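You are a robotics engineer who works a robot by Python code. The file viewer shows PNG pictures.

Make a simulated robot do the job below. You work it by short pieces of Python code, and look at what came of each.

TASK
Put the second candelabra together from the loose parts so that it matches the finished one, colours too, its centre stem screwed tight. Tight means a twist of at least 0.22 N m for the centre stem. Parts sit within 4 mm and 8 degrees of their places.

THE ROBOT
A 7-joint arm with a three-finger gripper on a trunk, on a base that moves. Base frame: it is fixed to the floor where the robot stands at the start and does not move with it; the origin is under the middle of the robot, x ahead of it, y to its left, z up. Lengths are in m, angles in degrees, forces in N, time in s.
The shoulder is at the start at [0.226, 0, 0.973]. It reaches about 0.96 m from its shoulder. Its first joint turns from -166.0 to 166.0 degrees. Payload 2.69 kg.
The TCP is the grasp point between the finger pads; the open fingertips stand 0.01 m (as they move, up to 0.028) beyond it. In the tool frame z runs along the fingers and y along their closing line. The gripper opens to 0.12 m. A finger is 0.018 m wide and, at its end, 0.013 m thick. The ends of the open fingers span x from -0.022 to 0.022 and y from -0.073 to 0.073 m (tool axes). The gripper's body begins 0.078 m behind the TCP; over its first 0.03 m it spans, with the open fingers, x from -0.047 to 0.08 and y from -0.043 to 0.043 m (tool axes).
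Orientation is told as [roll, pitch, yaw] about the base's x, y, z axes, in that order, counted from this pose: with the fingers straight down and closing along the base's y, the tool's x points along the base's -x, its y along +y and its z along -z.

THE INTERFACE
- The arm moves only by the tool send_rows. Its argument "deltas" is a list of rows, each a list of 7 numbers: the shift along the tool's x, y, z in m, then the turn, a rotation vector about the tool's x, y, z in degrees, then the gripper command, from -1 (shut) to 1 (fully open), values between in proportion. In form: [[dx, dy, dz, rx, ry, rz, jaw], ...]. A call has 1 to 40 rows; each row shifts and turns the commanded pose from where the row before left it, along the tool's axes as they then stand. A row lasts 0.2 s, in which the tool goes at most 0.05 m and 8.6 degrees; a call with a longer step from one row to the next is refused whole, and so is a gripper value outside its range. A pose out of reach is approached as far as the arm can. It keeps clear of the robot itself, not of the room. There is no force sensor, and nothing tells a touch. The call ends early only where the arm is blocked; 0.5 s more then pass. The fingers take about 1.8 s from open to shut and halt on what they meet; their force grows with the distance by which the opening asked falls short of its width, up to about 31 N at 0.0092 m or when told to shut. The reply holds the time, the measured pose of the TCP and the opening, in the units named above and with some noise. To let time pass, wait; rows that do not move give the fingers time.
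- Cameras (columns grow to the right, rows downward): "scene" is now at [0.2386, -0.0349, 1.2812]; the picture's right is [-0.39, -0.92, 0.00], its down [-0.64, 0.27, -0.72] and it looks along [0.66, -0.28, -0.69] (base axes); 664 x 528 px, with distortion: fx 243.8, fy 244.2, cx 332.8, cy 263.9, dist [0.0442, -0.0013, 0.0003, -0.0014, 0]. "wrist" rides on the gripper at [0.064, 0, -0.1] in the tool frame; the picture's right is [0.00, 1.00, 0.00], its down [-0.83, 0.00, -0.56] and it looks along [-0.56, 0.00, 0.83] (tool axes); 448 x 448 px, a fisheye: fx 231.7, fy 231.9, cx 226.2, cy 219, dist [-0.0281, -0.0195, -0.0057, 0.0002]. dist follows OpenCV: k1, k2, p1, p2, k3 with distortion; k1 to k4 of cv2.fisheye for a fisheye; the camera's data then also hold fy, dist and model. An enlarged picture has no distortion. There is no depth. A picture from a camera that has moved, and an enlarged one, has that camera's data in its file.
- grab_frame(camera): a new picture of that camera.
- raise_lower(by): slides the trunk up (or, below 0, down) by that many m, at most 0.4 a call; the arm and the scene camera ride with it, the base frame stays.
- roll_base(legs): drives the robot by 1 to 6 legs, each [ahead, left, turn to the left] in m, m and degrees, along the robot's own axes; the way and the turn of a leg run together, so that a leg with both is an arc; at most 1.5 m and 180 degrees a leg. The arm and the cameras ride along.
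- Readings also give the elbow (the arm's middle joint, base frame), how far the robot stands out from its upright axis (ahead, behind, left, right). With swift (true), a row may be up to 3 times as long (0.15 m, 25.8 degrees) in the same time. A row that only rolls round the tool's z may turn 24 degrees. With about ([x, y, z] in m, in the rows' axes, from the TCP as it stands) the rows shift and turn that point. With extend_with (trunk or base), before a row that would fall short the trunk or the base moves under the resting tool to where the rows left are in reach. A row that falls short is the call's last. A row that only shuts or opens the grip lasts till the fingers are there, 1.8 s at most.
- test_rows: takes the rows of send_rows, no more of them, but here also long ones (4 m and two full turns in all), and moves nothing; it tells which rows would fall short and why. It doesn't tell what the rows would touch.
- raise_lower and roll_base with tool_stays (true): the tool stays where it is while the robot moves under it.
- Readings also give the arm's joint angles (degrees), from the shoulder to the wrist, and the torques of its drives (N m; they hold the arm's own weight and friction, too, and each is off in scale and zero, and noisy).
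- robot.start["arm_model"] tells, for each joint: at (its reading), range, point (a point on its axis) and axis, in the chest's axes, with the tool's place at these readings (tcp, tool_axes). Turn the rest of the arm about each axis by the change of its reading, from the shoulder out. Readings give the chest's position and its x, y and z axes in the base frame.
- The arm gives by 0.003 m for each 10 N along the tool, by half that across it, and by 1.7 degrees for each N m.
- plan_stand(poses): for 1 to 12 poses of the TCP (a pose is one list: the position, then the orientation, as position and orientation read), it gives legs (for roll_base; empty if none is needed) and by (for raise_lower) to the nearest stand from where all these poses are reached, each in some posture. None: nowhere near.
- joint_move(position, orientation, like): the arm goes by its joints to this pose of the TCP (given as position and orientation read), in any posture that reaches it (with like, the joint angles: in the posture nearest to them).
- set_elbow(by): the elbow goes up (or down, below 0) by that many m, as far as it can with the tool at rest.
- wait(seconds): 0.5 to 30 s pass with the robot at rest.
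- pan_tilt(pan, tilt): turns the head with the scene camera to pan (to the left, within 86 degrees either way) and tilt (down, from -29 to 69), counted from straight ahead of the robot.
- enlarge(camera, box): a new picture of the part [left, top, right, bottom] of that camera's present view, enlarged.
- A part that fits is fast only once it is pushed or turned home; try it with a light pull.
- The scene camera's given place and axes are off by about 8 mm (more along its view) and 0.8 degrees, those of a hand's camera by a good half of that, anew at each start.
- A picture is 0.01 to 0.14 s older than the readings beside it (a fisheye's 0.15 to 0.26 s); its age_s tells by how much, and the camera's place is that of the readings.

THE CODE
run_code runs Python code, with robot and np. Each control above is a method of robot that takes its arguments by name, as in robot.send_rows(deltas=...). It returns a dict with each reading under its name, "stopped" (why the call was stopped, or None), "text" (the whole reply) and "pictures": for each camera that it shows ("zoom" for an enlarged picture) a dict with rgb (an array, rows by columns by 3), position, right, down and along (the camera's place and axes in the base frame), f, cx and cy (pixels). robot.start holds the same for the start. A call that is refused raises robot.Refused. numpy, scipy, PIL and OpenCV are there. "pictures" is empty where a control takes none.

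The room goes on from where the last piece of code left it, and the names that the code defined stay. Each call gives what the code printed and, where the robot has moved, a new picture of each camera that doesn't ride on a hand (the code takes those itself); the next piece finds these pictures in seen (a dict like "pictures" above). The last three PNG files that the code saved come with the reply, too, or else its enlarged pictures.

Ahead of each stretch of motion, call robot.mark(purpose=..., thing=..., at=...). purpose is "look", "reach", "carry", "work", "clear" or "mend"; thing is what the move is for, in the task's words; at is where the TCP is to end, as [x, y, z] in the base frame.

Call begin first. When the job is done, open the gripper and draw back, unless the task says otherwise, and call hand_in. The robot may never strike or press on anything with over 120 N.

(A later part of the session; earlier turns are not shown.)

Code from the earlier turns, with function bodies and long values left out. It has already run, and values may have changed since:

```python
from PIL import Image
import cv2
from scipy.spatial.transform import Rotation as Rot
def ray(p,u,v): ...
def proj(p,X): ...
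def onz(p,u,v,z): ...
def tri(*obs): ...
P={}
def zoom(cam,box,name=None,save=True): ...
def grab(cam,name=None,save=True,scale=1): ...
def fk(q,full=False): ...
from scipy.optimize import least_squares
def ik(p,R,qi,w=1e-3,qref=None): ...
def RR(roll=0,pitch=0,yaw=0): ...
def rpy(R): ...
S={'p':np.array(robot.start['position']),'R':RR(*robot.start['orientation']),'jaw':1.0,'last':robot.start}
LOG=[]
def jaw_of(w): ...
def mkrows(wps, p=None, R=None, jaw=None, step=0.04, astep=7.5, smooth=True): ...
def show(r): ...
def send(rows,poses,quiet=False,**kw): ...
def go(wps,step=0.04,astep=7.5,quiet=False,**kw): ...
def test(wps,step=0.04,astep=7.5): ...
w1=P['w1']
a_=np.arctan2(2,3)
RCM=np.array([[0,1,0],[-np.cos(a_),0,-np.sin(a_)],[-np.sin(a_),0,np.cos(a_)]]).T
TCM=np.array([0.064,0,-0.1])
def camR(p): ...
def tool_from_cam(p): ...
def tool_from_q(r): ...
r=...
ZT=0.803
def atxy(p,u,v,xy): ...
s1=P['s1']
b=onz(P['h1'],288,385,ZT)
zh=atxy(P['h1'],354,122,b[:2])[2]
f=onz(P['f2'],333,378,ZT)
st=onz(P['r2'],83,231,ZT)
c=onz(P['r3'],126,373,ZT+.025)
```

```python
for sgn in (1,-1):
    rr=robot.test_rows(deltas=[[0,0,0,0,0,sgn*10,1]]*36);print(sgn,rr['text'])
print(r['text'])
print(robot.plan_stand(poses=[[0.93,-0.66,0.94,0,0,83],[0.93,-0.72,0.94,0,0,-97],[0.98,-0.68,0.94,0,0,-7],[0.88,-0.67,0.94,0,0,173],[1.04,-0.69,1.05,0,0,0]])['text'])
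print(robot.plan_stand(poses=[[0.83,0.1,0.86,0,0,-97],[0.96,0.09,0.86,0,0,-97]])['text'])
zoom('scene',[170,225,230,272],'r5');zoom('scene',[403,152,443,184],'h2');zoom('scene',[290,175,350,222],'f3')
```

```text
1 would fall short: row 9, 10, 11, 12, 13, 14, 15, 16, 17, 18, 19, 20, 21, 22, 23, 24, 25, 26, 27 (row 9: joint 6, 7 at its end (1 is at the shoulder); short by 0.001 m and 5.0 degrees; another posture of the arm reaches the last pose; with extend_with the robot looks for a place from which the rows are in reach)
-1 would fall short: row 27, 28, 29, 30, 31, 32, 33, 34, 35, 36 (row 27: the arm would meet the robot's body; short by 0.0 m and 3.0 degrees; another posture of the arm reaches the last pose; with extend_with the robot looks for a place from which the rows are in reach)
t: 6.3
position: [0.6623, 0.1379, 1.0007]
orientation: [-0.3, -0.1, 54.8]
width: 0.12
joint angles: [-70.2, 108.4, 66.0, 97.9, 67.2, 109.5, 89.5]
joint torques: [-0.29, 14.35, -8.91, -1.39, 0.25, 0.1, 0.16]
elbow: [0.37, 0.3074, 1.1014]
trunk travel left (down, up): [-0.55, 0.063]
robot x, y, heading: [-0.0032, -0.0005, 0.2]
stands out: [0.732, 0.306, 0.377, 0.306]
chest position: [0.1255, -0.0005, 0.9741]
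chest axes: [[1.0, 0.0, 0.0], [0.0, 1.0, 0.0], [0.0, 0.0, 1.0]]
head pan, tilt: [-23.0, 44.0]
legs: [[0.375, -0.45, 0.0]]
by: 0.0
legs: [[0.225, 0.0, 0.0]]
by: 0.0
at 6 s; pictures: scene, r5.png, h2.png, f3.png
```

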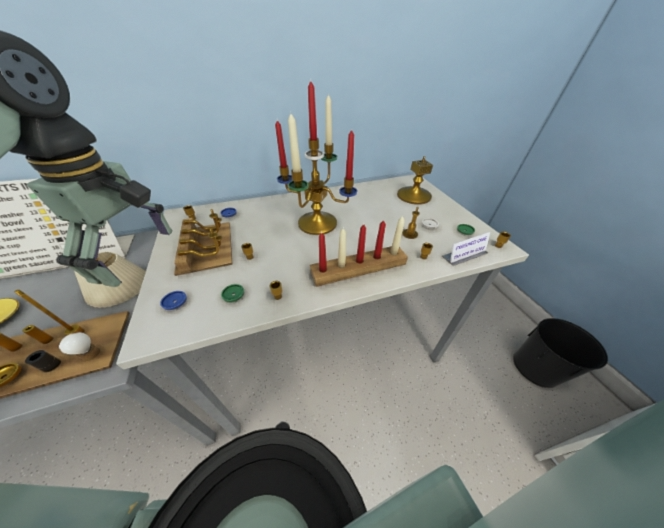

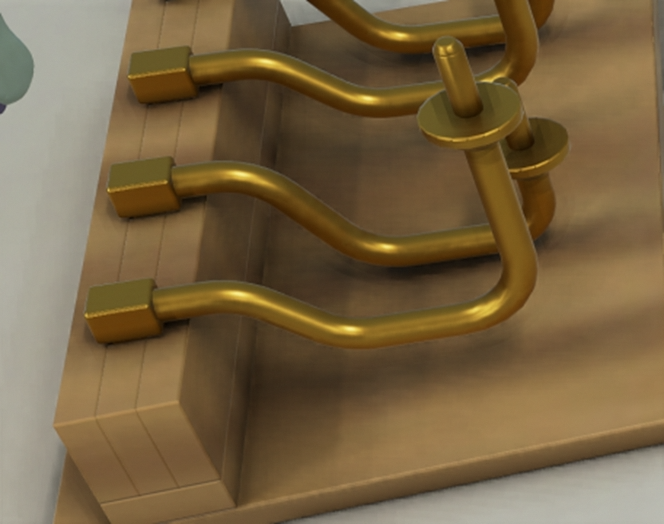

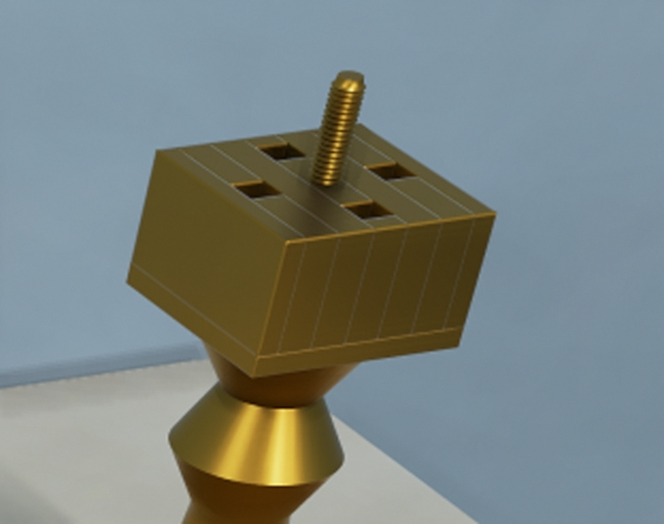

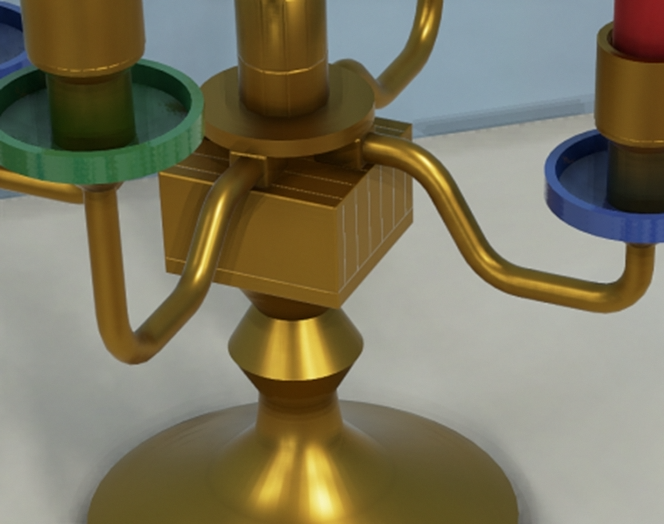

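```python
qn=np.array(r['joint angles'])
print('rows: TCP z above shoulder; cols: radius')
rs=[0.2,0.25,0.3,0.35,0.4,0.45,0.5,0.55,0.6,0.65,0.7]
print('      ',rs)
for dz in [-0.22,-0.15,-0.1,-0.05,0,0.04,0.08,0.12,0.15]:
    out=[]
    for rr_ in rs:
        q,e,er=ik(np.array([0.1+rr_,0,dz]),RR(0,0,90),np.array([-50,108,66,98,67,109,40.]))
        out.append('%3d/%3d'%(q[1],q[5]) if e<1e-3 and er<.3 else '   -   ')
    print(dz,' '.join(out))
zf=1.03
for n,uv,z in [('front',(217,297),None),('back',(404,128),None),('left',(138,258),None),('right',(520,332),None)]:
    print(n,[onz(P['f1'],*uv,z).round(3) for z in (0.95,0.96,0.99,1.0)])
```

```text
rows: TCP z above shoulder; cols: radius
       [0.2, 0.25, 0.3, 0.35, 0.4, 0.45, 0.5, 0.55, 0.6, 0.65, 0.7]
-0.22    -       -     90/ 91  90/ 91  90/ 91  90/ 91  90/ 91  90/ 91  90/ 91  90/ 91  90/ 91
-0.15    -       -     94/ 96  94/ 96  95/ 96  95/ 96  95/ 96  95/ 96  95/ 96  96/ 96  96/ 96
-0.1    -     97/ 98  98/ 99  98/ 99  98/ 99  98/100  99/100  99/100  99/100  99/100 100/100
-0.05 100/101 101/102 101/102 101/103 102/103 102/103 102/103 103/104 103/104 103/104 104/104
0 104/105 105/105 105/106 105/106 106/107 106/107 106/107 107/108 107/108 108/108    -   
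0.04 107/108 108/108 108/109 108/109 109/110 109/110 110/110 110/111 110/111 111/111    -   
0.08 111/111 111/111 111/112 112/112 112/113 112/113 113/114 113/114 114/114 116/114    -   
0.12 114/114 115/114 116/114 117/114 117/114 119/114 119/114 120/114 121/114    -       -   
0.15 119/114 120/114 121/114 122/114 123/114 123/114    -       -       -       -       -   
front [array([ 0.902, -0.206,  0.95 ]), array([ 0.882, -0.201,  0.96 ]), array([ 0.822, -0.185,  0.99 ]), array([ 0.802, -0.18 ,  1.   ])]
back [array([ 1.067, -0.372,  0.95 ]), array([ 1.042, -0.362,  0.96 ]), array([ 0.967, -0.331,  0.99 ]), array([ 0.942, -0.321,  1.   ])]
left [array([ 0.959, -0.182,  0.95 ]), array([ 0.937, -0.177,  0.96 ]), array([ 0.872, -0.164,  0.99 ]), array([ 0.851, -0.16 ,  1.   ])]
right [array([ 0.813, -0.326,  0.95 ]), array([ 0.795, -0.317,  0.96 ]), array([ 0.744, -0.291,  0.99 ]), array([ 0.726, -0.282,  1.   ])]
at 6 s; pictures: none, as the robot has not moved
```

```python
from PIL import ImageDraw
def overlay(p,name,polys=(),pts=(),scale=1,crop=None):
    im=Image.fromarray(p['rgb'])
    if scale!=1: im=im.resize((im.width*scale,im.height*scale),Image.BICUBIC)
    d=ImageDraw.Draw(im)
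    for k,pl in enumerate(polys):
        col=(255,0,255)
        if isinstance(pl,tuple): pl,col=pl
        uv=(proj(p,pl)+.5)*scale-.5;d.line([tuple(a) for a in uv],fill=col,width=1)
    for X in pts:
        u,v=(proj(p,X)[0]+.5)*scale-.5;d.line([(u-5,v),(u+5,v)],fill=(0,255,255));d.line([(u,v-5),(u,v+5)],fill=(0,255,255))
    if crop: im=im.crop([c*scale for c in crop])
    im.save(name+'.png')
g=zoom('scene',[10,140,200,300],'g1',save=False)
tp,tR=tool_from_cam(grab('wrist'))
T=lambda *a:np.array([tp+tR@np.array(x) for x in a])
overlay(g,'g1',[T([0,0,0.01],[0,0,-0.235]),T([0,0,-0.1],[0.16,0,-0.1]),T([0,-.06,0.01],[0,.06,0.01])],list(T([0,0,0],[0.064,0,-0.1],[0.1,0,-0.1],[0.14,0,-0.1],[0,0,-0.078])))
print(onz(g,530,300,1.07))
```

```text
[0.5891 0.062  1.07  ]
at 6 s; pictures: g1.png
```

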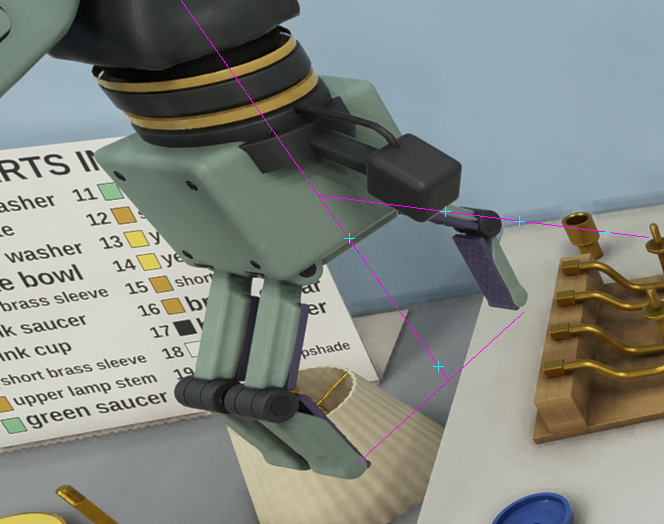

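```python
def sync(r):
    S['last']=r;LOG.append({a:b for a,b in r.items() if a!='pictures'})
    S['p']=np.array(r['position']);S['R']=RR(*r['orientation'])
robot.mark(purpose='reach',thing='first candelabra arm in the rack',at=[0.84,0.07,1.05])
r=robot.raise_lower(by=0.05);show(r)
r=robot.roll_base(legs=[[0.18,-0.07,0]]);show(r);sync(r);print(r['text'])
p=grab('wrist','w2',scale=2);a,b=tool_from_cam(p);print(a,rpy(b),tool_from_q(r)[0],rpy(tool_from_q(r)[1]))
```

```text
t 7.6 pos [0.6616, 0.1364, 1.0496] ori [-0.3, 0.0, 54.8] w 0.12 stopped None
   q [-70.3, 108.9, 66.3, 97.7, 66.8, 109.2, 89.7] tau [0.12, 14.69, -9.2, -1.55, 0.16, 0.18, 0.2] base [-0.0032, -0.0005, 0.2] chest z 1.0208
t 9.4 pos [0.8459, 0.0662, 1.0512] ori [0.0, -0.1, 54.8] w 0.12 stopped None
   q [-70.2, 109.0, 66.3, 97.7, 66.7, 109.4, 89.6] tau [-0.26, 13.88, -8.95, -1.38, 0.27, 0.07, 0.14] base [0.183, -0.0671, 0.1] chest z 1.0225
t: 9.4
position: [0.8459, 0.0662, 1.0512]
orientation: [0.0, -0.1, 54.8]
width: 0.12
joint angles: [-70.2, 109.0, 66.3, 97.7, 66.7, 109.4, 89.6]
joint torques: [-0.26, 13.88, -8.95, -1.38, 0.27, 0.07, 0.14]
elbow: [0.5534, 0.2352, 1.1536]
trunk travel left (down, up): [-0.599, 0.014]
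robot x, y, heading: [0.183, -0.0671, 0.1]
stands out: [0.732, 0.306, 0.376, 0.306]
chest position: [0.3113, -0.0697, 1.0225]
chest axes: [[1.0, -0.0001, -0.0002], [0.0001, 1.0, 0.0001], [0.0002, -0.0001, 1.0]]
head pan, tilt: [-23.0, 44.0]
[0.8472 0.0666 1.0495] [ 0.0059 -0.1387 55.0946] [0.8468 0.0668 1.0506] [-0.0368 -0.036  54.8305]
at 9 s; pictures: scene, w2.png
```

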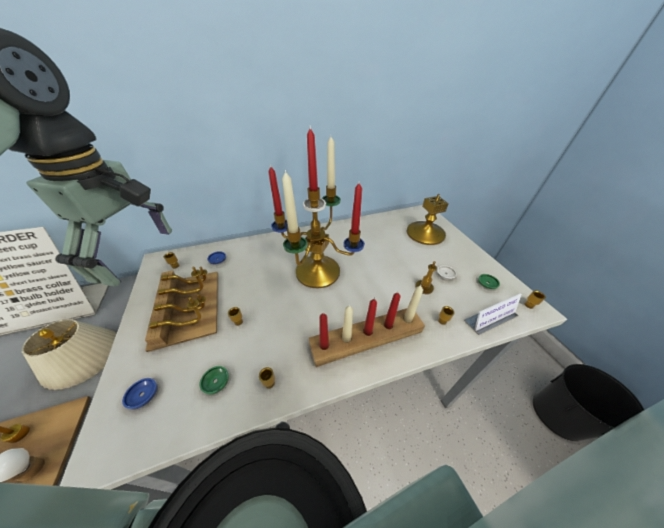

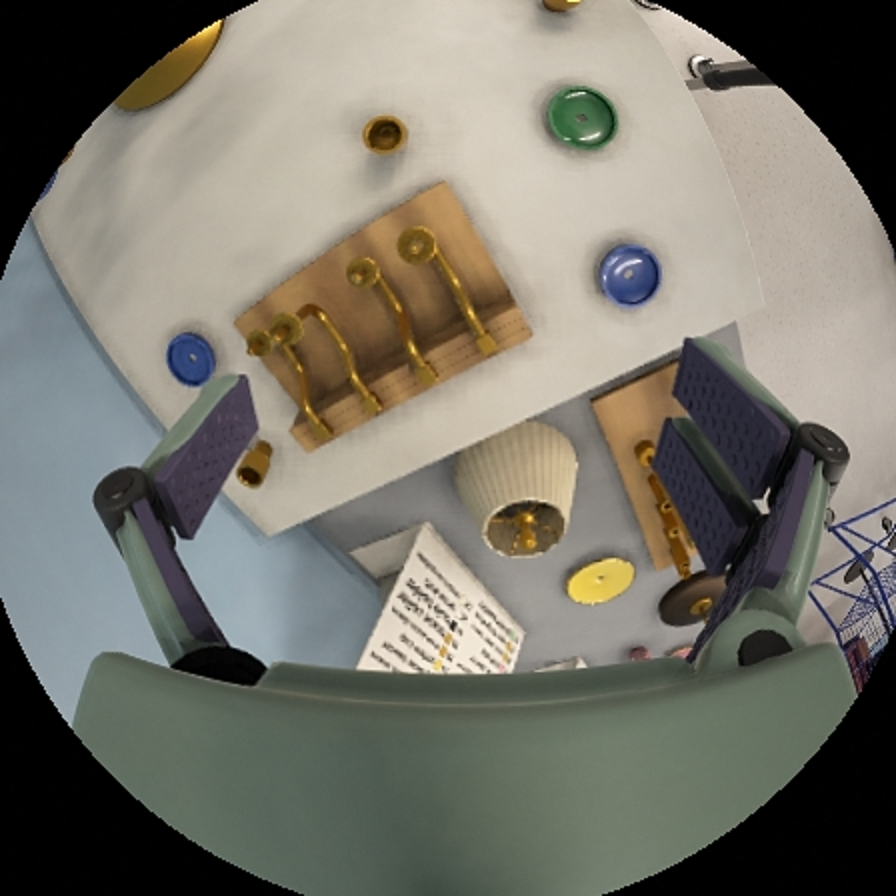

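```python
LM=dict(blue1=[0.726,0.168,0.804],green1=[0.693,0.039,0.804],blue2=[1.07,0.01,0.804],cupB=[0.812,-0.021,0.85],cupA=[0.646,-0.061,0.845],cupC=[1.08,0.12,0.845],
        k1=[0.80,0.028,0.812],k2=[0.995,0.012,0.812],k3=[0.81,0.165,0.812],k4=[1.0,0.15,0.812],tip1=[0.821,0.048,0.918],tip3=[0.908,0.04,0.92])
CAP={};STAND=[1]
def look(cam,X,half=None,name=None,full=None,save=True):
    full=full or grab(cam)
    H,W=full['rgb'].shape[:2]
    u,v=proj(full,X)[0]
    if not(8<u<W-8 and 8<v<H-8): return None
    if cam=='wrist' and np.hypot(u-226,v-219)>225: return None
    hw=half or (38 if cam=='wrist' else 55); hh=hw*H/W
    l=int(round(np.clip(u-hw,0,W-2*hw)));t=int(round(np.clip(v-hh,0,H-2*hh)))
    return zoom(cam,[l,t,l+2*hw,t+int(2*hh)],name,save)
def cap(name,cam,pts,half=None):
    full=grab(cam);c={'full':full,'cam':cam,'stand':STAND[0],'read':S['last'],'z':{},'cmd':(S['p'].copy(),S['R'].copy())}
    for k,X in pts.items():
        try: z=look(cam,X,half,full=full)
        except robot.Refused as e: z=None
        if z is not None: c['z'][k]=z
    CAP[name]=c;return c
def sheet(items,name,size=166,cols=4,scale=1):
    # items: (picture,(u,v),label)
    n=len(items);rows=(n+cols-1)//cols;s=size*scale
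    im=Image.new('RGB',(cols*s,rows*s))
    for i,(p,uv,lab) in enumerate(items):
        M=np.array([[scale,0,-(uv[0])*scale+s/2],[0,scale,-(uv[1])*scale+s/2]],float)
        t=Image.fromarray(cv2.warpAffine(p['rgb'],M,(s,s),flags=cv2.INTER_CUBIC));d=ImageDraw.Draw(t);c=s//2
        for a,b in [((c-12,c),(c-4,c)),((c+4,c),(c+12,c)),((c,c-12),(c,c-4)),((c,c+4),(c,c+12))]: d.line([a,b],fill=(255,0,255))
        d.text((2,2),lab,fill=(255,255,255),stroke_width=1,stroke_fill=(0,0,0));im.paste(t,((i%cols)*s,(i//cols)*s))
    im.save(name+'.png')
cap('w2','wrist',LM);cap('s2','scene',LM)
for n in('w2','s2'):
    sheet([(z,proj(z,LM[k])[0],k) for k,z in CAP[n]['z'].items()],n+'s',size=220)
```

```text
at 9 s; pictures: w2s.png, s2s.png
```

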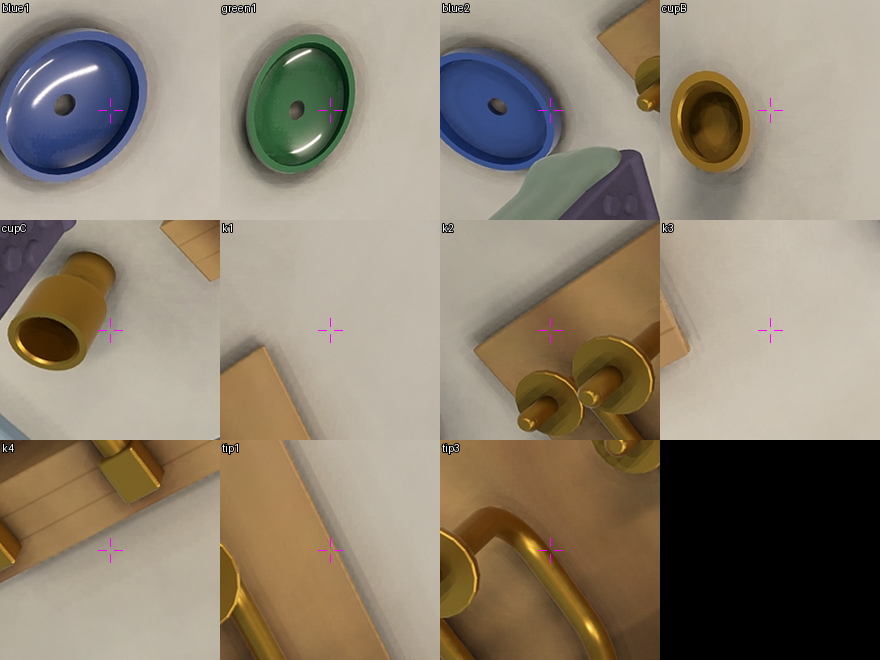

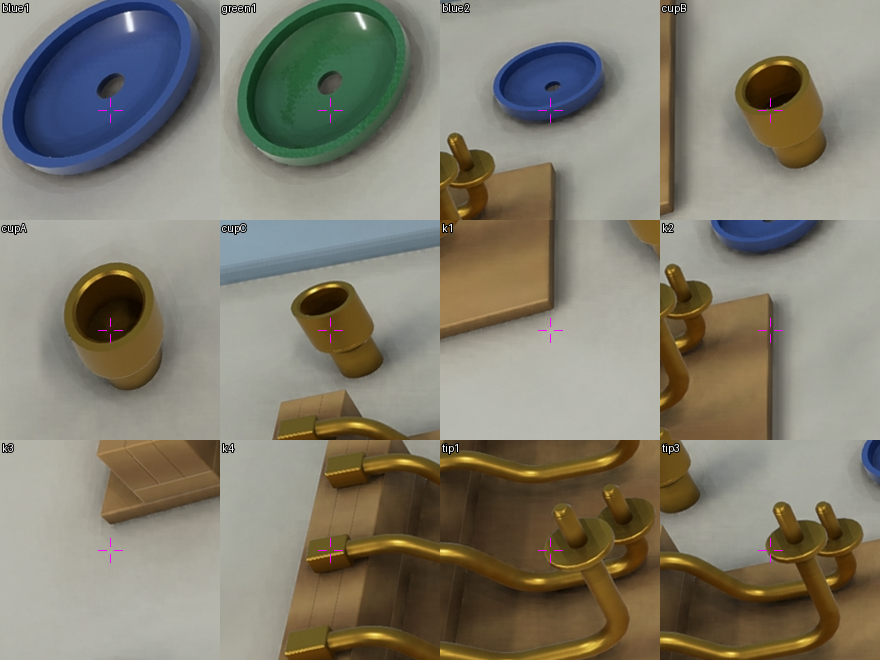

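```python
SH={}
_sheet=sheet
def sheet(items,name,size=220,cols=4,scale=1):
    SH[name]=(items,size,cols,scale);_sheet(items,name,size,cols,scale)
def sh2px(name,x,y):
    items,size,cols,scale=SH[name];s=size*scale
    i=int(y//s)*cols+int(x//s);p,uv,lab=items[i]
    return p,uv[0]+((x%s)-s/2)/scale,uv[1]+((y%s)-s/2)/scale
for n in('w2','s2'):
    SH[n+'s']=([(z,proj(z,LM[k])[0],k) for k,z in CAP[n]['z'].items()],220,4,1)
OBS=[]  # (view name, cam, stand, picture, u, v, point, sigma px)
def ob(view,cam,stand,p,u,v,k,sg=1.5): OBS.append((view,cam,stand,p,u,v,k,sg))
def obsh(view,lst,sh=None,sg=1.5):
    for k,x,y in lst:
        p,u,v=sh2px(sh or view+'s',x,y);ob(view,CAP[view]['cam'],CAP[view]['stand'],p,u,v,k,sg)
obsh('w2',[('blue1',64,104),('green1',296,110),('blue2',497.5,106),('cupB',710,121.5),('cupC',46,340),('k1',264,346),('k2',475,350),('k3',690,350),('tip3',588,398),('tip4',526,423)])
obsh('s2',[('blue1',110.5,86),('green1',330,82),('blue2',553,87),('cupB',772,84),('cupA',110,306),('cupC',323,300),('k1',552,304),('k2',770,294),('k3',102,515),('tip1',562,507),('tip2',612,488),('tip3',780,505),('tip4',823,505)])
for pp,u,v,k in [(P['r4'],105.5,333,'blue1'),(P['r4'],363,302,'green1'),(P['r4'],551.5,260,'cupA'),(P['r1'],543,304.5,'cupB'),(P['r1'],438,111,'blue2'),(P['r1'],456,407,'k1'),(P['r1'],442,164,'k2'),(P['r1'],119,474,'k3'),(P['r1'],331,205,'tip1'),(P['r1'],337,89,'tip3'),(P['r1'],197,78.5,'cupC')]:
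    ob('s1','scene',0,pp,u,v,k)
for pp,u,v,k,sg in [(w1,199,172.7,'blue1',.5),(P['w1a'],420.5,143.5,'green1',1),(P['w1b'],288.5,122,'cupA',1),(P['w1a'],231.5,177.5,'cupB',1),(P['w1a'],174,337,'blue2',1),(P['w1a'],329,216,'k1',1),(P['w1a'],202,315,'k2',1),(P['w1a'],247,295,'tip1',1),(P['w1a'],174,350,'tip3',1),(P['w1a'],425.5,329,'k3',1)]:
    ob('w1','wrist',0,pp,u,v,k,sg)
LM['tip2']=[0.87,0.04,0.88];LM['tip4']=[0.96,0.035,0.88]
CAL={'wrist':np.zeros(6),'scene':np.zeros(6)};STO={};VO={}
def corr(p,cam,stand=None,view=None,cal=None,sto=None,vo=None):
    cal=CAL[cam] if cal is None else cal
    R=camR(p);t=np.array(p['position'])+R@cal[:3];R=R@Rot.from_rotvec(cal[3:]).as_matrix()
    vo=VO.get(view) if vo is None else vo
    if vo is not None: t=t+vo[:3];R=Rot.from_rotvec(vo[3:]).as_matrix()@R
    sto=STO.get(stand) if sto is None else sto
    if sto is not None:
        Rz=Rot.from_rotvec([0,0,sto[2]]).as_matrix();c=np.array([0.8,-0.3,0]);t=Rz@(t-c)+c+[sto[0],sto[1],0];R=Rz@R
    q=dict(p);q.update(position=t,right=R[:,0],down=R[:,1],along=R[:,2]);return q
SAMEZ=[['blue1','green1','blue2','white','green2'],['cupA','cupB','cupC','cupD','cupE'],['k1','k2','k3','k4'],['tip1','tip3'],['tip2','tip4']]
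def ba(ref=1,verbose=True,vs=(0.0005,0.001),extra=None):
    ks=sorted({o[6] for o in OBS});sts=sorted({o[2] for o in OBS}-{ref});vws=sorted({o[0] for o in OBS})
    x0=np.r_[CAL['wrist'],CAL['scene'],np.concatenate([STO.get(s,np.zeros(3)) for s in sts]+[[]]),np.concatenate([VO.get(v,np.zeros(6)) for v in vws]),np.concatenate([LM[k] for k in ks])]
    def un(x):
        i=12;st={s:x[i+3*j:i+3*j+3] for j,s in enumerate(sts)};st[ref]=np.zeros(3);i+=3*len(sts)
        vo={v:x[i+6*j:i+6*j+6] for j,v in enumerate(vws)};i+=6*len(vws)
        return {'wrist':x[:6],'scene':x[6:12]},st,vo,{k:x[i+3*j:i+3*j+3] for j,k in enumerate(ks)}
    pre={}
    for o in OBS:
        view,cam,stand,p,u,v,k,sg=o;d=camR(p).T@ray(p,u,v)[1]
        e1=np.cross(d,[0,1,0]);e1/=np.linalg.norm(e1);e2=np.cross(d,e1)
        pre.setdefault(view,[cam,stand,p,[]])[3].append((k,e1,e2,p['f']/sg))
    def f(x):
        cal,st,vo,L=un(x);res=[]
        for view,(cam,stand,p,lst) in pre.items():
            q=corr(p,cam,cal=cal[cam],sto=st[stand],vo=vo[view]);R=np.array([q['right'],q['down'],q['along']])
            for k,e1,e2,w in lst:
                d=R@(L[k]-q['position']);d=d/np.linalg.norm(d);res+=[d@e1*w,d@e2*w]
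        res+=list(cal['wrist']/np.r_[[.004]*3,[.008]*3])+list(cal['scene']/np.r_[[.007]*3,[.014]*3])
        for s in sts: res+=list(st[s]/[.02,.02,.02])
        for v in vws: res+=list(vo[v]/np.r_[[vs[0]]*3,[vs[1]]*3])
        for g in SAMEZ:
            g=[k for k in g if k in L]
            for k in g[1:]: res.append((L[k][2]-L[g[0]][2])/0.0003)
        for k in ks: res+=list((L[k]-LM[k])/0.1)
        if extra: res+=list(extra(L))
        return np.array(res)
    s=least_squares(f,x0,x_scale=1e-3,loss='soft_l1',f_scale=2)
    cal,st,vo,L=un(s.x);CAL.update(cal);STO.clear();STO.update(st);VO.update(vo);LM.update(L)
    sd=np.sqrt(np.diag(np.linalg.inv(s.jac.T@s.jac)))
    if verbose:
        for c,i in(('wrist',0),('scene',6)): print(c,(cal[c][:3]*1e3).round(2),np.degrees(cal[c][3:]).round(2),'sd',(sd[i:i+3]*1e3).round(2),np.degrees(sd[i+3:i+6]).round(2))
        for k,v in st.items(): print('stand',k,(v[:2]*1e3).round(2),np.degrees(v[2]).round(2))
        i=0
        for view,(cam,stand,p,lst) in pre.items():
            rr=s.fun[i:i+2*len(lst)].reshape(-1,2);i+=2*len(lst);n=np.linalg.norm(rr,axis=1)
            print(view,'rms %.2f'%np.sqrt((n**2).mean()),'worst',lst[n.argmax()][0],n.max().round(1),(vo[view][:3]*1e3).round(1),np.degrees(vo[view][3:]).round(2))
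        for k in ks: print(k,L[k])
ba()
```

```text
wrist [ 0.19  1.71 -0.5 ] [ 0.09 -0.11 -0.15] sd [3.64 3.69 3.71] [0.34 0.29 0.35]
scene [3.88 3.73 0.91] [ 0.41  0.56 -0.09] sd [5.32 4.08 5.7 ] [0.2  0.35 0.34]
stand 0 [ 5.4  -2.23] -0.1
stand 1 [0. 0.] 0.0
w2 rms 0.50 worst k1 1.0 [-0.   0.1 -0. ] [0.01 0.   0.01]
s2 rms 0.54 worst k1 1.3 [ 0.  -0.1 -0.1] [-0.02  0.01 -0.02]
s1 rms 0.69 worst k1 1.2 [-0.   0.1  0.1] [ 0.01 -0.01  0.02]
w1 rms 0.83 worst k1 2.0 [ 0.  -0.1  0.1] [-0.01 -0.   -0.01]
blue1 [0.7378 0.161  0.7934]
blue2 [ 1.0978 -0.0037  0.7935]
cupA [ 0.6555 -0.0713  0.8349]
cupB [ 0.833  -0.0321  0.8349]
cupC [1.1142 0.1146 0.8349]
green1 [0.7054 0.0299 0.7935]
k1 [0.8215 0.0192 0.7958]
k2 [1.0352 0.0011 0.7958]
k3 [0.8348 0.164  0.7958]
tip1 [0.8561 0.0405 0.8966]
tip2 [0.9052 0.0372 0.8514]
tip3 [0.9565 0.0319 0.8967]
tip4 [1.006  0.0292 0.8514]
at 9 s; pictures: none, as the robot has not moved
```

```python
robot.mark(purpose='reach',thing='first high arm in the rack',at=[0.861,0.10,0.95])
LMs=lambda *ks:{k:LM[k] for k in ks}
ALL=list(LM.keys())
r=go([([0.851,0.08,1.015],RR(0,0,125),0.5)],astep=14);cap('w3','wrist',LMs(*ALL))
```

```text
Traceback (most recent call last):
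  File "code19", line 5, in <module>
    r=go([([0.851,0.08,1.015],RR(0,0,125),0.5)],astep=14);cap('w3','wrist',LMs(*ALL))
  File "code5", line 43, in go
    rows,poses=mkrows(wps,step=step,astep=astep);return send(rows,poses,quiet=quiet,**kw)
                                                        ~~~~^^^^^^^^^^^^^^^^^^^^^^^^^^^^^
  File "code5", line 33, in send
    r=robot.send_rows(deltas=rows[k:k+40],**kw)
Refused: row 1 steps farther than a row can; nothing moved
at 9 s; pictures: scene
```

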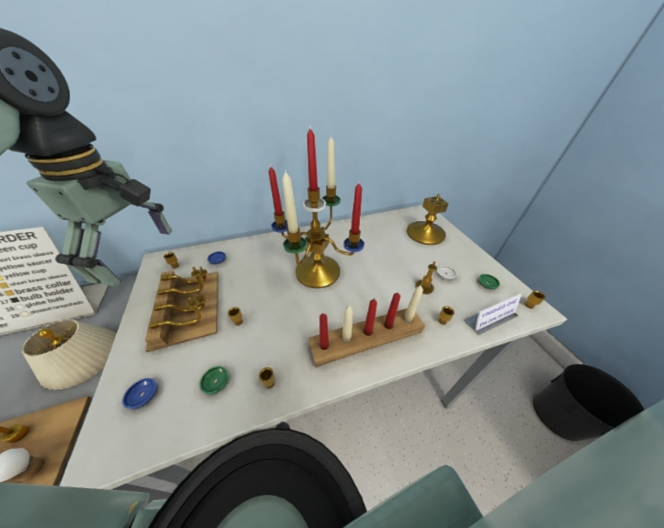

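```python
r=go([([0.851,0.08,1.015],RR(0,0,125),0.5)],astep=8.4);cap('w3','wrist',LMs(*ALL))
r=go([([0.856,0.09,0.98],RR(0,0,195),0.0)],astep=8.4);cap('w4','wrist',LMs(*ALL))
r=go([([0.861,0.10,0.95],RR(0,0,265),jaw_of(0.034))],astep=8.4);cap('w5','wrist',LMs(*ALL))
def cp(view,p): return corr(p,CAP[view]['cam'],CAP[view]['stand'],view)
def mksheet(view,size=200,cols=4,ks=None):
    sheet([(z,proj(cp(view,z),LM[k])[0],k) for k,z in CAP[view]['z'].items() if ks is None or k in ks],view+'s',size=size,cols=cols)
for v in('w3','w4','w5'): mksheet(v)
```

```text
t 11.6 pos [0.8527, 0.0814, 1.015] ori [0.2, -0.2, 125.3] w 0.09 stopped None
   q [-74.3, 115.0, 76.2, 99.3, 62.8, 98.6, 24.5] tau [-0.64, 13.58, -9.23, -2.01, 0.21, 0.04, 0.21] base [0.1871, -0.0686, -0.4] chest z 1.0226
   err mm [1.7 1.4 0. ] deg [0.0484 0.2787 0.3003]
t 14.0 pos [0.8566, 0.0918, 0.9802] ori [0.2, -0.2, -164.8] w 0.0594 stopped None
   q [-74.6, 110.8, 78.1, 101.0, 66.8, 97.0, -45.2] tau [0.14, 13.88, -9.3, -1.47, 0.3, -0.04, 0.13] base [0.1871, -0.0686, -0.4] chest z 1.0228
   err mm [0.6 1.8 0.2] deg [-0.2452  0.141   0.2003]
t 16.2 pos [0.8607, 0.1006, 0.948] ori [-0.2, -0.3, -94.9] w 0.0341 stopped None
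   q [-75.1, 110.9, 82.5, 101.8, 67.7, 92.6, -113.7] tau [-0.73, 14.68, -9.95, -2.02, 0.21, 0.02, 0.18] base [0.1871, -0.0686, -0.4] chest z 1.021
   err mm [-0.3  0.6 -2. ] deg [-0.2816  0.2251  0.0995]
at 16 s; pictures: scene, w3s.png, w4s.png, w5s.png
```

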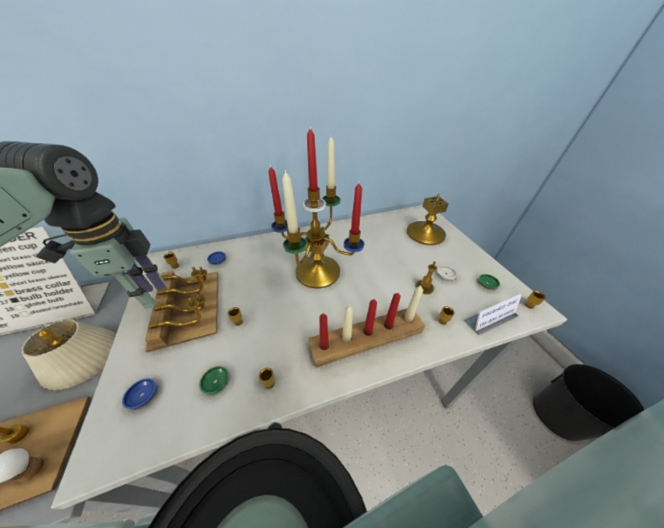

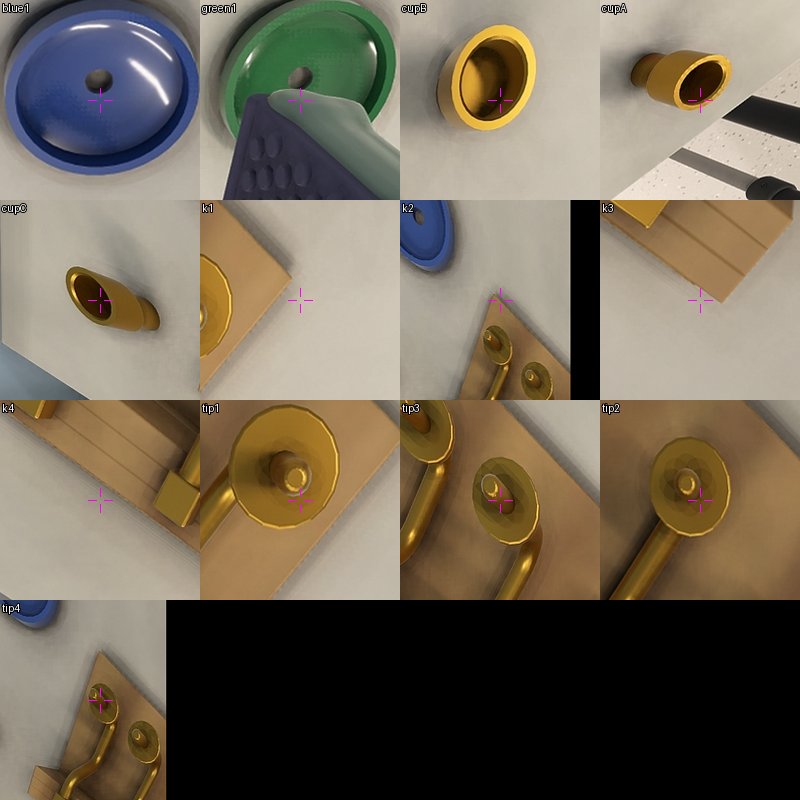

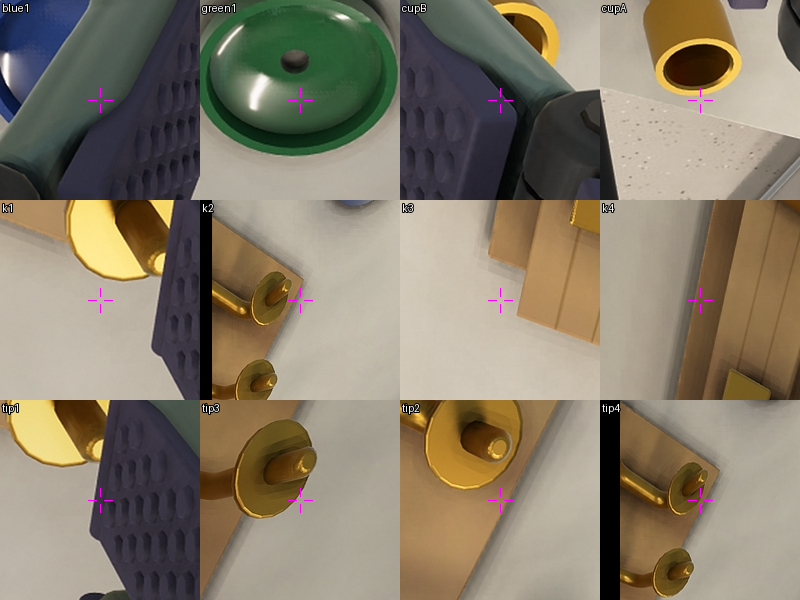

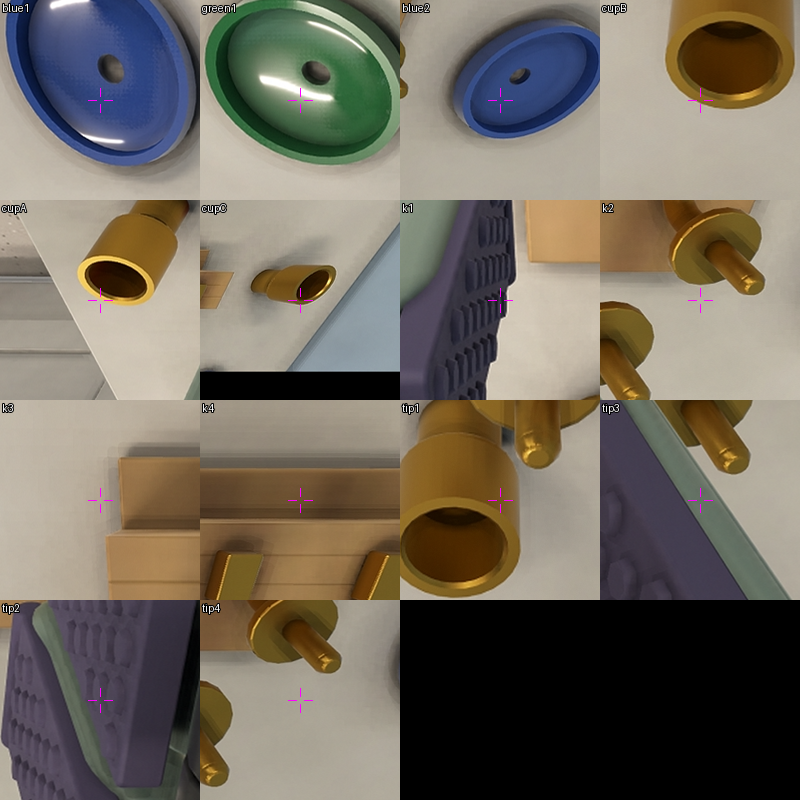

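```python
obsh('w3',[('blue1',99,81),('green1',300.5,78),('cupB',486.5,77),('cupA',702,81),('cupC',90,296),('k1',291.5,278),('k2',494,293),('tip1',296,478),('tip3',491,487),('tip2',687,485),('tip4',93,693)])
obsh('w4',[('green1',294.5,61.5),('cupA',698,66.5),('k2',304,279),('k3',488.5,255),('tip1',96,449),('tip3',307,463),('tip2',498,449),('tip4',703,476)])
obsh('w5',[('blue1',111.5,69),('green1',316.5,73),('blue2',519,76),('cupB',729,59),('cupA',115.5,280),('cupC',315,284),('k1',528.5,262),('k3',119,457),('tip1',537,457),('tip3',736,463),('tip4',330,664)])
ba()
for v in('w2','w3','w4','w5'):
    c=CAP[v];a,b=tool_from_cam(c['full']);r=c['read'];print(v,(a-r['position'])*1e3,Rot.from_matrix(b@RR(*r['orientation']).T).as_rotvec(degrees=True),'| cmd',(a-c['cmd'][0])*1e3,Rot.from_matrix(b@c['cmd'][1].T).as_rotvec(degrees=True))
Image.fromarray(CAP['w5']['full']['rgb']).resize((896,896),Image.BICUBIC).save('w5.png')
```

```text
wrist [-2.4   2.39  1.08] [-0.39 -0.01 -0.  ] sd [0.68 2.17 3.02] [0.12 0.21 0.31]
scene [ 7.94  3.98 -2.93] [ 0.35  0.38 -0.05] sd [3.87 3.39 4.19] [0.14 0.3  0.3 ]
stand 0 [ 1.95 -0.84] 0.01
stand 1 [0. 0.] 0.0
w2 rms 0.84 worst k1 1.5 [-0.2  0.1 -0.2] [-0.01  0.01  0.09]
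s2 rms 0.67 worst k1 1.9 [ 0.  -0.1 -0. ] [-0.02 -0.   -0.  ]
s1 rms 0.71 worst k3 1.0 [-0.1  0.1  0. ] [ 0.01  0.   -0.  ]
w1 rms 1.00 worst k1 2.4 [ 0.1 -0.1 -0.1] [-0.01  0.    0.01]
w3 rms 1.59 worst cupB 3.4 [ 0.4  0.5 -0. ] [ 0.04 -0.03 -0.3 ]
w4 rms 0.94 worst tip1 1.6 [-0.  -0.8  0.5] [-0.03  0.03  0.07]
w5 rms 0.77 worst tip1 1.2 [-0.2  0.2 -0.1] [ 0.01 -0.02 -0.04]
blue1 [0.7394 0.1661 0.786 ]
blue2 [ 1.1068 -0.0012  0.7861]
cupA [ 0.6562 -0.0714  0.8273]
cupB [ 0.8373 -0.0307  0.8272]
cupC [1.1254 0.1199 0.8272]
green1 [0.7067 0.032  0.786 ]
k1 [0.8255 0.0214 0.7884]
k2 [1.043  0.0035 0.7884]
k3 [0.8387 0.1696 0.7885]
tip1 [0.8591 0.0428 0.8924]
tip2 [0.9104 0.0405 0.8448]
tip3 [0.9617 0.0343 0.8923]
tip4 [1.0135 0.0321 0.8447]
w2 [ 1.2523  0.3905 -1.7448] [ 0.0351 -0.0174  0.2946] | cmd [ 1.2523  0.3905 -1.7448] [ 0.0351 -0.0174  0.2946]
w3 [-0.5266 -1.5258 -1.4525] [0.017  0.0114 0.2605] | cmd [ 1.1734 -0.1258 -1.4525] [0.0647 0.2901 0.5609]
w4 [ 0.4207 -0.3962 -2.1768] [0.049  0.0123 0.16  ] | cmd [ 1.0207  1.4038 -1.9768] [-0.1964  0.1529  0.3604]
w5 [ 0.8892 -1.2216  0.0827] [-0.1378 -0.0939  0.2537] | cmd [ 0.5892 -0.6216 -1.9173] [-0.42    0.1307  0.3527]
at 16 s; pictures: w5.png
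```

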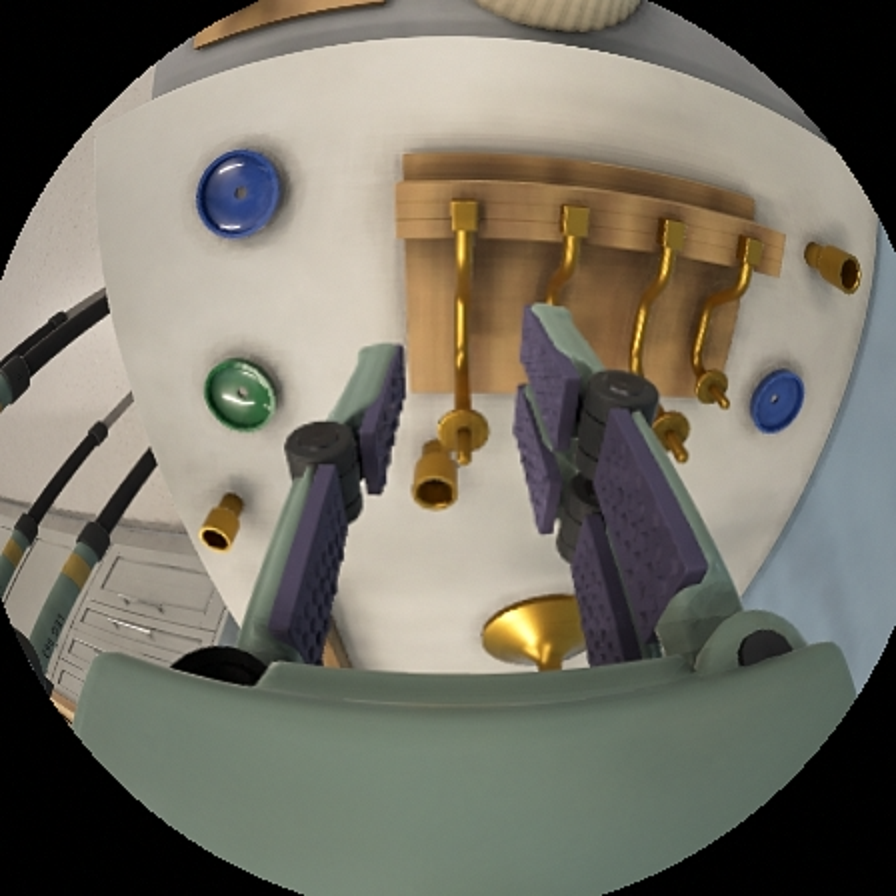

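```python
zoom('wrist',[190,70,310,190],'a');zoom('wrist',[170,140,300,270],'b');zoom('scene',[105,255,215,342],'c')
```

```text
at 16 s; pictures: a.png, b.png, c.png
```

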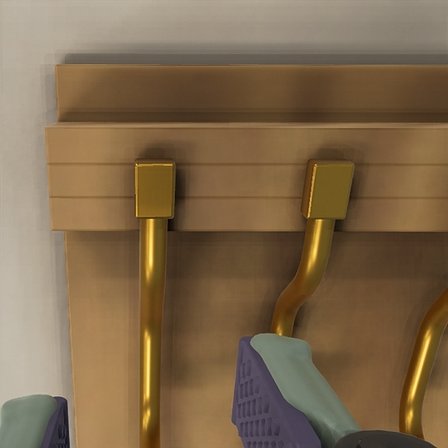

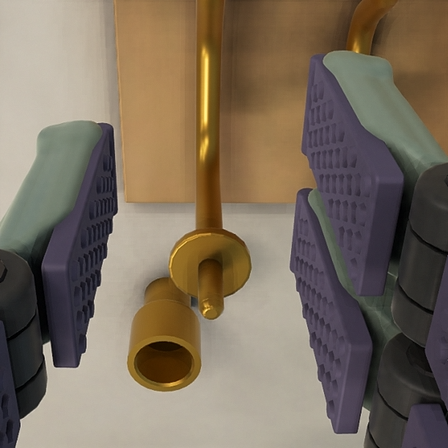

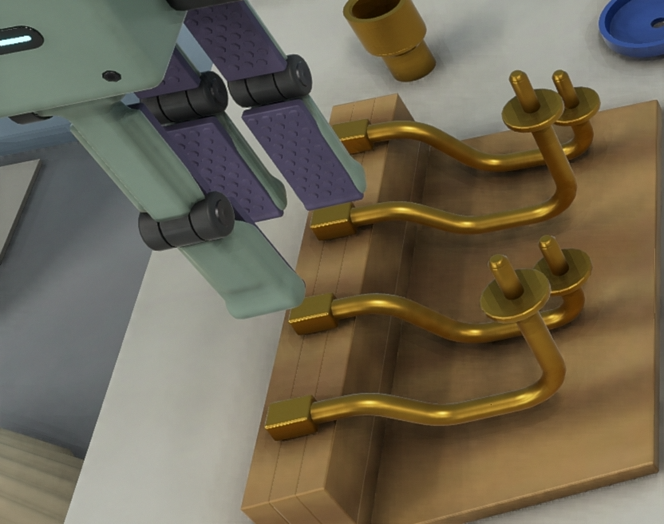

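```python
P['w5a'],P['w5b'],P['s5c']=P['a'],P['b'],P['c']
def toolcam(p,cal=None):
    # the picture's camera, placed in the tool frame
    q=dict(p);q.update(position=TCM.copy(),right=RCM[:,0],down=RCM[:,1],along=RCM[:,2]);return corr(q,'wrist',cal=cal)
def onplane(p,u,v,n,c):
    o,d=ray(p,u,v);n=np.array(n,float);return o+d*(c-o@n)/(d@n)
tb=toolcam(P['w5b']);print(tb['position'])
for uv,x in [((113,124),.009),((118,210),-.009),((311,55),.022),((302,147),.004),((298,189),-.004),((290,268),-.022),((78,366),-.009),((75,275),.009),((362,295),.004),((388,180),.022),((335,462),-.022)]:
    print(uv,'by x',onplane(tb,*uv,[1,0,0],x)*1e3,'by y',onplane(tb,*uv,[0,1,0],0.017*np.sign(uv[0]-200))*1e3)
for k,u,v in [('tip1',497,260),('tip2',547,241),('tip3',518,76),('tip4',561,75),('k1',658,471),('k2',659,100),('b1a',265,427),('b1b',270,403),('b1c',313,393),('b1d',309,419),('bar1',243,510),('bar2',324,490)]:
    ob('s5','scene',1,P['s5c'],u,v,k,2)
for k,u,v in [('b1a',136,161),('b1b',175,161),('b1c',173.5,217),('b1d',136,217),('bar1',46,127),('bar2',52,230),('k3',56,64.5)]:
    ob('w5','wrist',1,P['w5a'],u,v,k,1.5)
ob('w5','wrist',1,P['w5b'],126,202.5,'k1')
for k in('b1a','b1b','b1c','b1d','bar1','bar2'): LM[k]=np.array([0.865,0.14,0.84])
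SAMEZ+=[['b1a','b1b','b1c','b1d'],['bar1','bar2']]
ba()
```

```text
[ 0.0614 -0.0024 -0.1004]
(113, 124) by x [  9.     -16.687   25.8258] by y [  7.8519 -17.      28.5911]
(118, 210) by x [ -9.     -16.8218  26.2396] by y [ -9.8697 -17.      27.8041]
(311, 55) by x [22.     17.8512 24.4722] by y [23.657  17.     19.2214]
(302, 147) by x [ 4.     18.1297 26.9218] by y [ 7.1599 17.     19.913 ]
(298, 189) by x [-4.     17.8552 25.4606] by y [-1.2375 17.     20.1442]
(290, 268) by x [-22.      17.6573  25.3393] by y [-19.2658  17.      21.2169]
(78, 366) by x [ -9.     -18.7665 -19.7651] by y [ -1.4022 -17.     -28.4684]
(75, 275) by x [  9.     -17.1794 -23.0052] by y [  9.6359 -17.     -23.9445]
(362, 295) by x [  4.      20.287  -20.3708] by y [ 12.3199  17.     -31.9715]
(388, 180) by x [ 22.      20.6497 -22.2966] by y [ 28.2419  17.     -34.6696]
(335, 462) by x [-22.      18.593  -26.1051] by y [-15.6691  17.     -31.7457]
wrist [-2.37  2.48  1.33] [-0.36 -0.02 -0.  ] sd [0.68 2.17 3.01] [0.12 0.21 0.31]
scene [ 7.53  3.6  -2.86] [ 0.35  0.4  -0.08] sd [3.82 3.35 4.16] [0.13 0.3  0.29]
stand 0 [ 1.78 -0.87] 0.0
stand 1 [0. 0.] 0.0
w2 rms 0.88 worst k1 1.6 [-0.3  0.1 -0.2] [-0.02  0.01  0.09]
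s2 rms 0.64 worst k1 1.6 [-0.1 -0.1 -0.1] [-0.02  0.01  0.  ]
s1 rms 0.74 worst k3 1.1 [-0.1  0.1  0. ] [ 0.01  0.01 -0.  ]
w1 rms 1.00 worst k1 2.3 [ 0.1 -0.1 -0. ] [-0.01  0.    0.01]
w3 rms 1.58 worst cupB 3.3 [ 0.4  0.5 -0. ] [ 0.04 -0.03 -0.3 ]
w4 rms 0.94 worst tip1 1.5 [-0.  -0.8  0.5] [-0.04  0.03  0.08]
w5 rms 0.65 worst tip1 1.3 [-0.2  0.2 -0.1] [ 0.02 -0.02 -0.04]
s5 rms 0.83 worst k1 2.4 [ 0.1 -0.   0.1] [ 0.   -0.02  0.  ]
b1a [0.8627 0.144  0.8371]
b1b [0.8737 0.1431 0.8371]
b1c [0.8726 0.1286 0.8371]
b1d [0.8613 0.1295 0.837 ]
bar1 [0.837  0.1539 0.826 ]
bar2 [0.8344 0.1265 0.8261]
blue1 [0.7394 0.166  0.7859]
blue2 [ 1.1067 -0.0012  0.7859]
cupA [ 0.6564 -0.0714  0.8271]
cupB [ 0.8373 -0.0306  0.8271]
cupC [1.1252 0.1199 0.8271]
green1 [0.7067 0.0321 0.7858]
k1 [0.8255 0.0214 0.7881]
k2 [1.0431 0.0035 0.7882]
k3 [0.8386 0.1695 0.7882]
tip1 [0.8591 0.0429 0.8924]
tip2 [0.9103 0.0405 0.8448]
tip3 [0.9615 0.0343 0.8923]
tip4 [1.0133 0.032  0.8447]
at 16 s; pictures: none, as the robot has not moved
```

```python
CAP['s5']={'cam':'scene','stand':1}
c5=cp('s5',P['s5c']);a5=cp('w5',P['w5a'])
bc=(LM['b1a']+LM['b1b']+LM['b1c']+LM['b1d'])/4
eo=LM['tip1']-bc;eo[2]=0;eo/=np.linalg.norm(eo);en=np.cross([0,0,1],eo)
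print('block centre',bc,'az',np.degrees(np.arctan2(eo[1],eo[0])))
loc=lambda X:(np.array([(X-bc)@eo,(X-bc)@en,X[2]-0.826])*1e3).round(1)
for uv in [(316,411),(350,405),(380,405),(410,411),(440,415),(480,407),(520,398),(545,388),(554,367),(540,340),(516,294),(497,260)]:
    print(uv,loc(onplane(c5,*uv,en,en@bc)))
print('low arm')
bc2=bc+(LM['tip3']-LM['tip1'])/2
for uv in [(336,309),(370,302),(400,307),(430,322),(460,332),(500,330),(550,320),(572,303),(563,268),(547,241)]:
    print(uv,loc(onplane(c5,*uv,en,en@bc2)))
for uv in [(100,163.5),(100,197),(240,163),(240,197),(100,127),(100,230)]: print('seam',loc(onz(a5,*uv,0.826)))
for uv in [(139,240),(165,240)]: print('rod',loc(onz(a5,*uv,0.8315)))
b5=cp('w5',P['w5b'])
for uv in [(169,262),(251,262)]: print('collar',loc(onz(b5,*uv,0.878)))
for uv in [(198,295),(222,295)]: print('pin',loc(onz(b5,*uv,0.888)))
for k in('b1a','b1b','b1c','b1d','tip1','tip2','tip3','tip4'): print(k,loc(LM[k]))
```

```text
block centre [0.8676 0.1363 0.837 ] az -95.17698159999844
(316, 411) [ 7.9 -0.   7.4]
(350, 405) [19.2 -0.   6.2]
(380, 405) [28.  -0.   2.1]
(410, 411) [35.6 -0.  -5.6]
(440, 415) [ 43.8  -0.  -12.4]
(480, 407) [ 58.1  -0.  -13.4]
(520, 398) [ 72.8  -0.  -13.8]
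(545, 388) [ 83.   -0.  -11.4]
(554, 367) [90.3 -0.  -0. ]
(540, 340) [91.2 -0.  17.8]
(516, 294) [92.7 -0.  46.5]
(497, 260) [93.4 -0.  66.7]
low arm
(336, 309) [ 7.  51.4  6.6]
(370, 302) [19.4 51.4  6.3]
(400, 307) [27.8 51.4 -0.5]
(430, 322) [ 34.2  51.4 -13.5]
(460, 332) [ 41.9  51.4 -23.8]
(500, 330) [ 56.   51.4 -28.4]
(550, 320) [ 75.7  51.4 -29.4]
(572, 303) [ 87.1  51.4 -21.9]
(563, 268) [91.2 51.4  0.7]
(547, 241) [91.  51.4 18.7]
seam [ -5.6 -16.5   0. ]
seam [  3.4 -16.7   0. ]
seam [-6.1 25.5  0. ]
seam [ 3.  26.4  0. ]
seam [-14.9 -16.3   0. ]
seam [ 12.7 -16.9   0. ]
rod [14.6 -4.6  5.5]
rod [14.5  3.5  5.5]
collar [ 87.5 -11.2  52. ]
collar [87.2 11.4 52. ]
pin [91.3 -3.2 62. ]
pin [91.3  3.2 62. ]
b1a [-7.2 -5.6 11.1]
b1b [-7.3  5.5 11.1]
b1c [ 7.2  5.7 11.1]
b1d [ 7.3 -5.6 11. ]
tip1 [93.8  0.  66.4]
tip2 [91.5 51.2 18.8]
tip3 [ 93.1 102.7  66.3]
tip4 [ 90.6 154.6  18.7]
at 16 s; pictures: none, as the robot has not moved
```

```python
def true_tool(p,stand=None,view=None):
    q=corr(p,'wrist',stand,view);t=toolcam(p)
    Rt=camR(q)@camR(t).T;return q['position']-Rt@t['position'],Rt
def cmd_for(goal_p,goal_R,tp,tR):
    # commanded pose that brings the true tool (tp,tR) to the goal
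    return S['p']+(np.array(goal_p)-tp),goal_R@tR.T@S['R']
tp,tR=true_tool(CAP['w5']['full'],1,'w5');print(tp,rpy(tR))
gp=bc+0.0385*eo;gp[2]=0.831;gR=RR(0,0,np.degrees(np.arctan2(eo[1],eo[0])))
cpos,cR=cmd_for(gp,gR,tp,tR);print(gp,cpos,rpy(cR))
robot.mark(purpose='reach',thing='first high arm in the rack',at=list(map(float,gp)))
mid=cpos.copy();mid[2]=0.88
r=go([(mid,cR,None,0.035),(cpos,cR,None,0.017)])
p=grab('wrist','w6',scale=2);print(true_tool(p,1)[0],rpy(true_tool(p,1)[1]))
zoom('wrist',[165,60,305,200],'a');zoom('scene',[120,265,230,352],'c')
```

```text
[0.8614 0.0996 0.9479] [ -0.0752  -0.4119 -94.6914]
[0.8641 0.0979 0.831 ] [0.8637 0.0983 0.8331] [  0.073    0.4123 -95.485 ]
t 17.9 pos [0.8636, 0.0978, 0.8328] ori [0.0, 0.2, -95.5] w 0.0341 stopped None
   q [-73.9, 103.7, 93.4, 107.1, 78.0, 82.9, -116.4] tau [-0.67, 14.6, -9.96, -0.26, 0.33, -0.04, 0.09] base [0.1871, -0.0686, -0.4] chest z 1.0212
   err mm [-0.1067 -0.525  -0.2824] deg [-0.2044  0.0929 -0.0146]
[0.8637 0.0965 0.8303] [  0.0741   0.0869 -95.1991]
at 18 s; pictures: scene, w6.png, a.png, c.png
```

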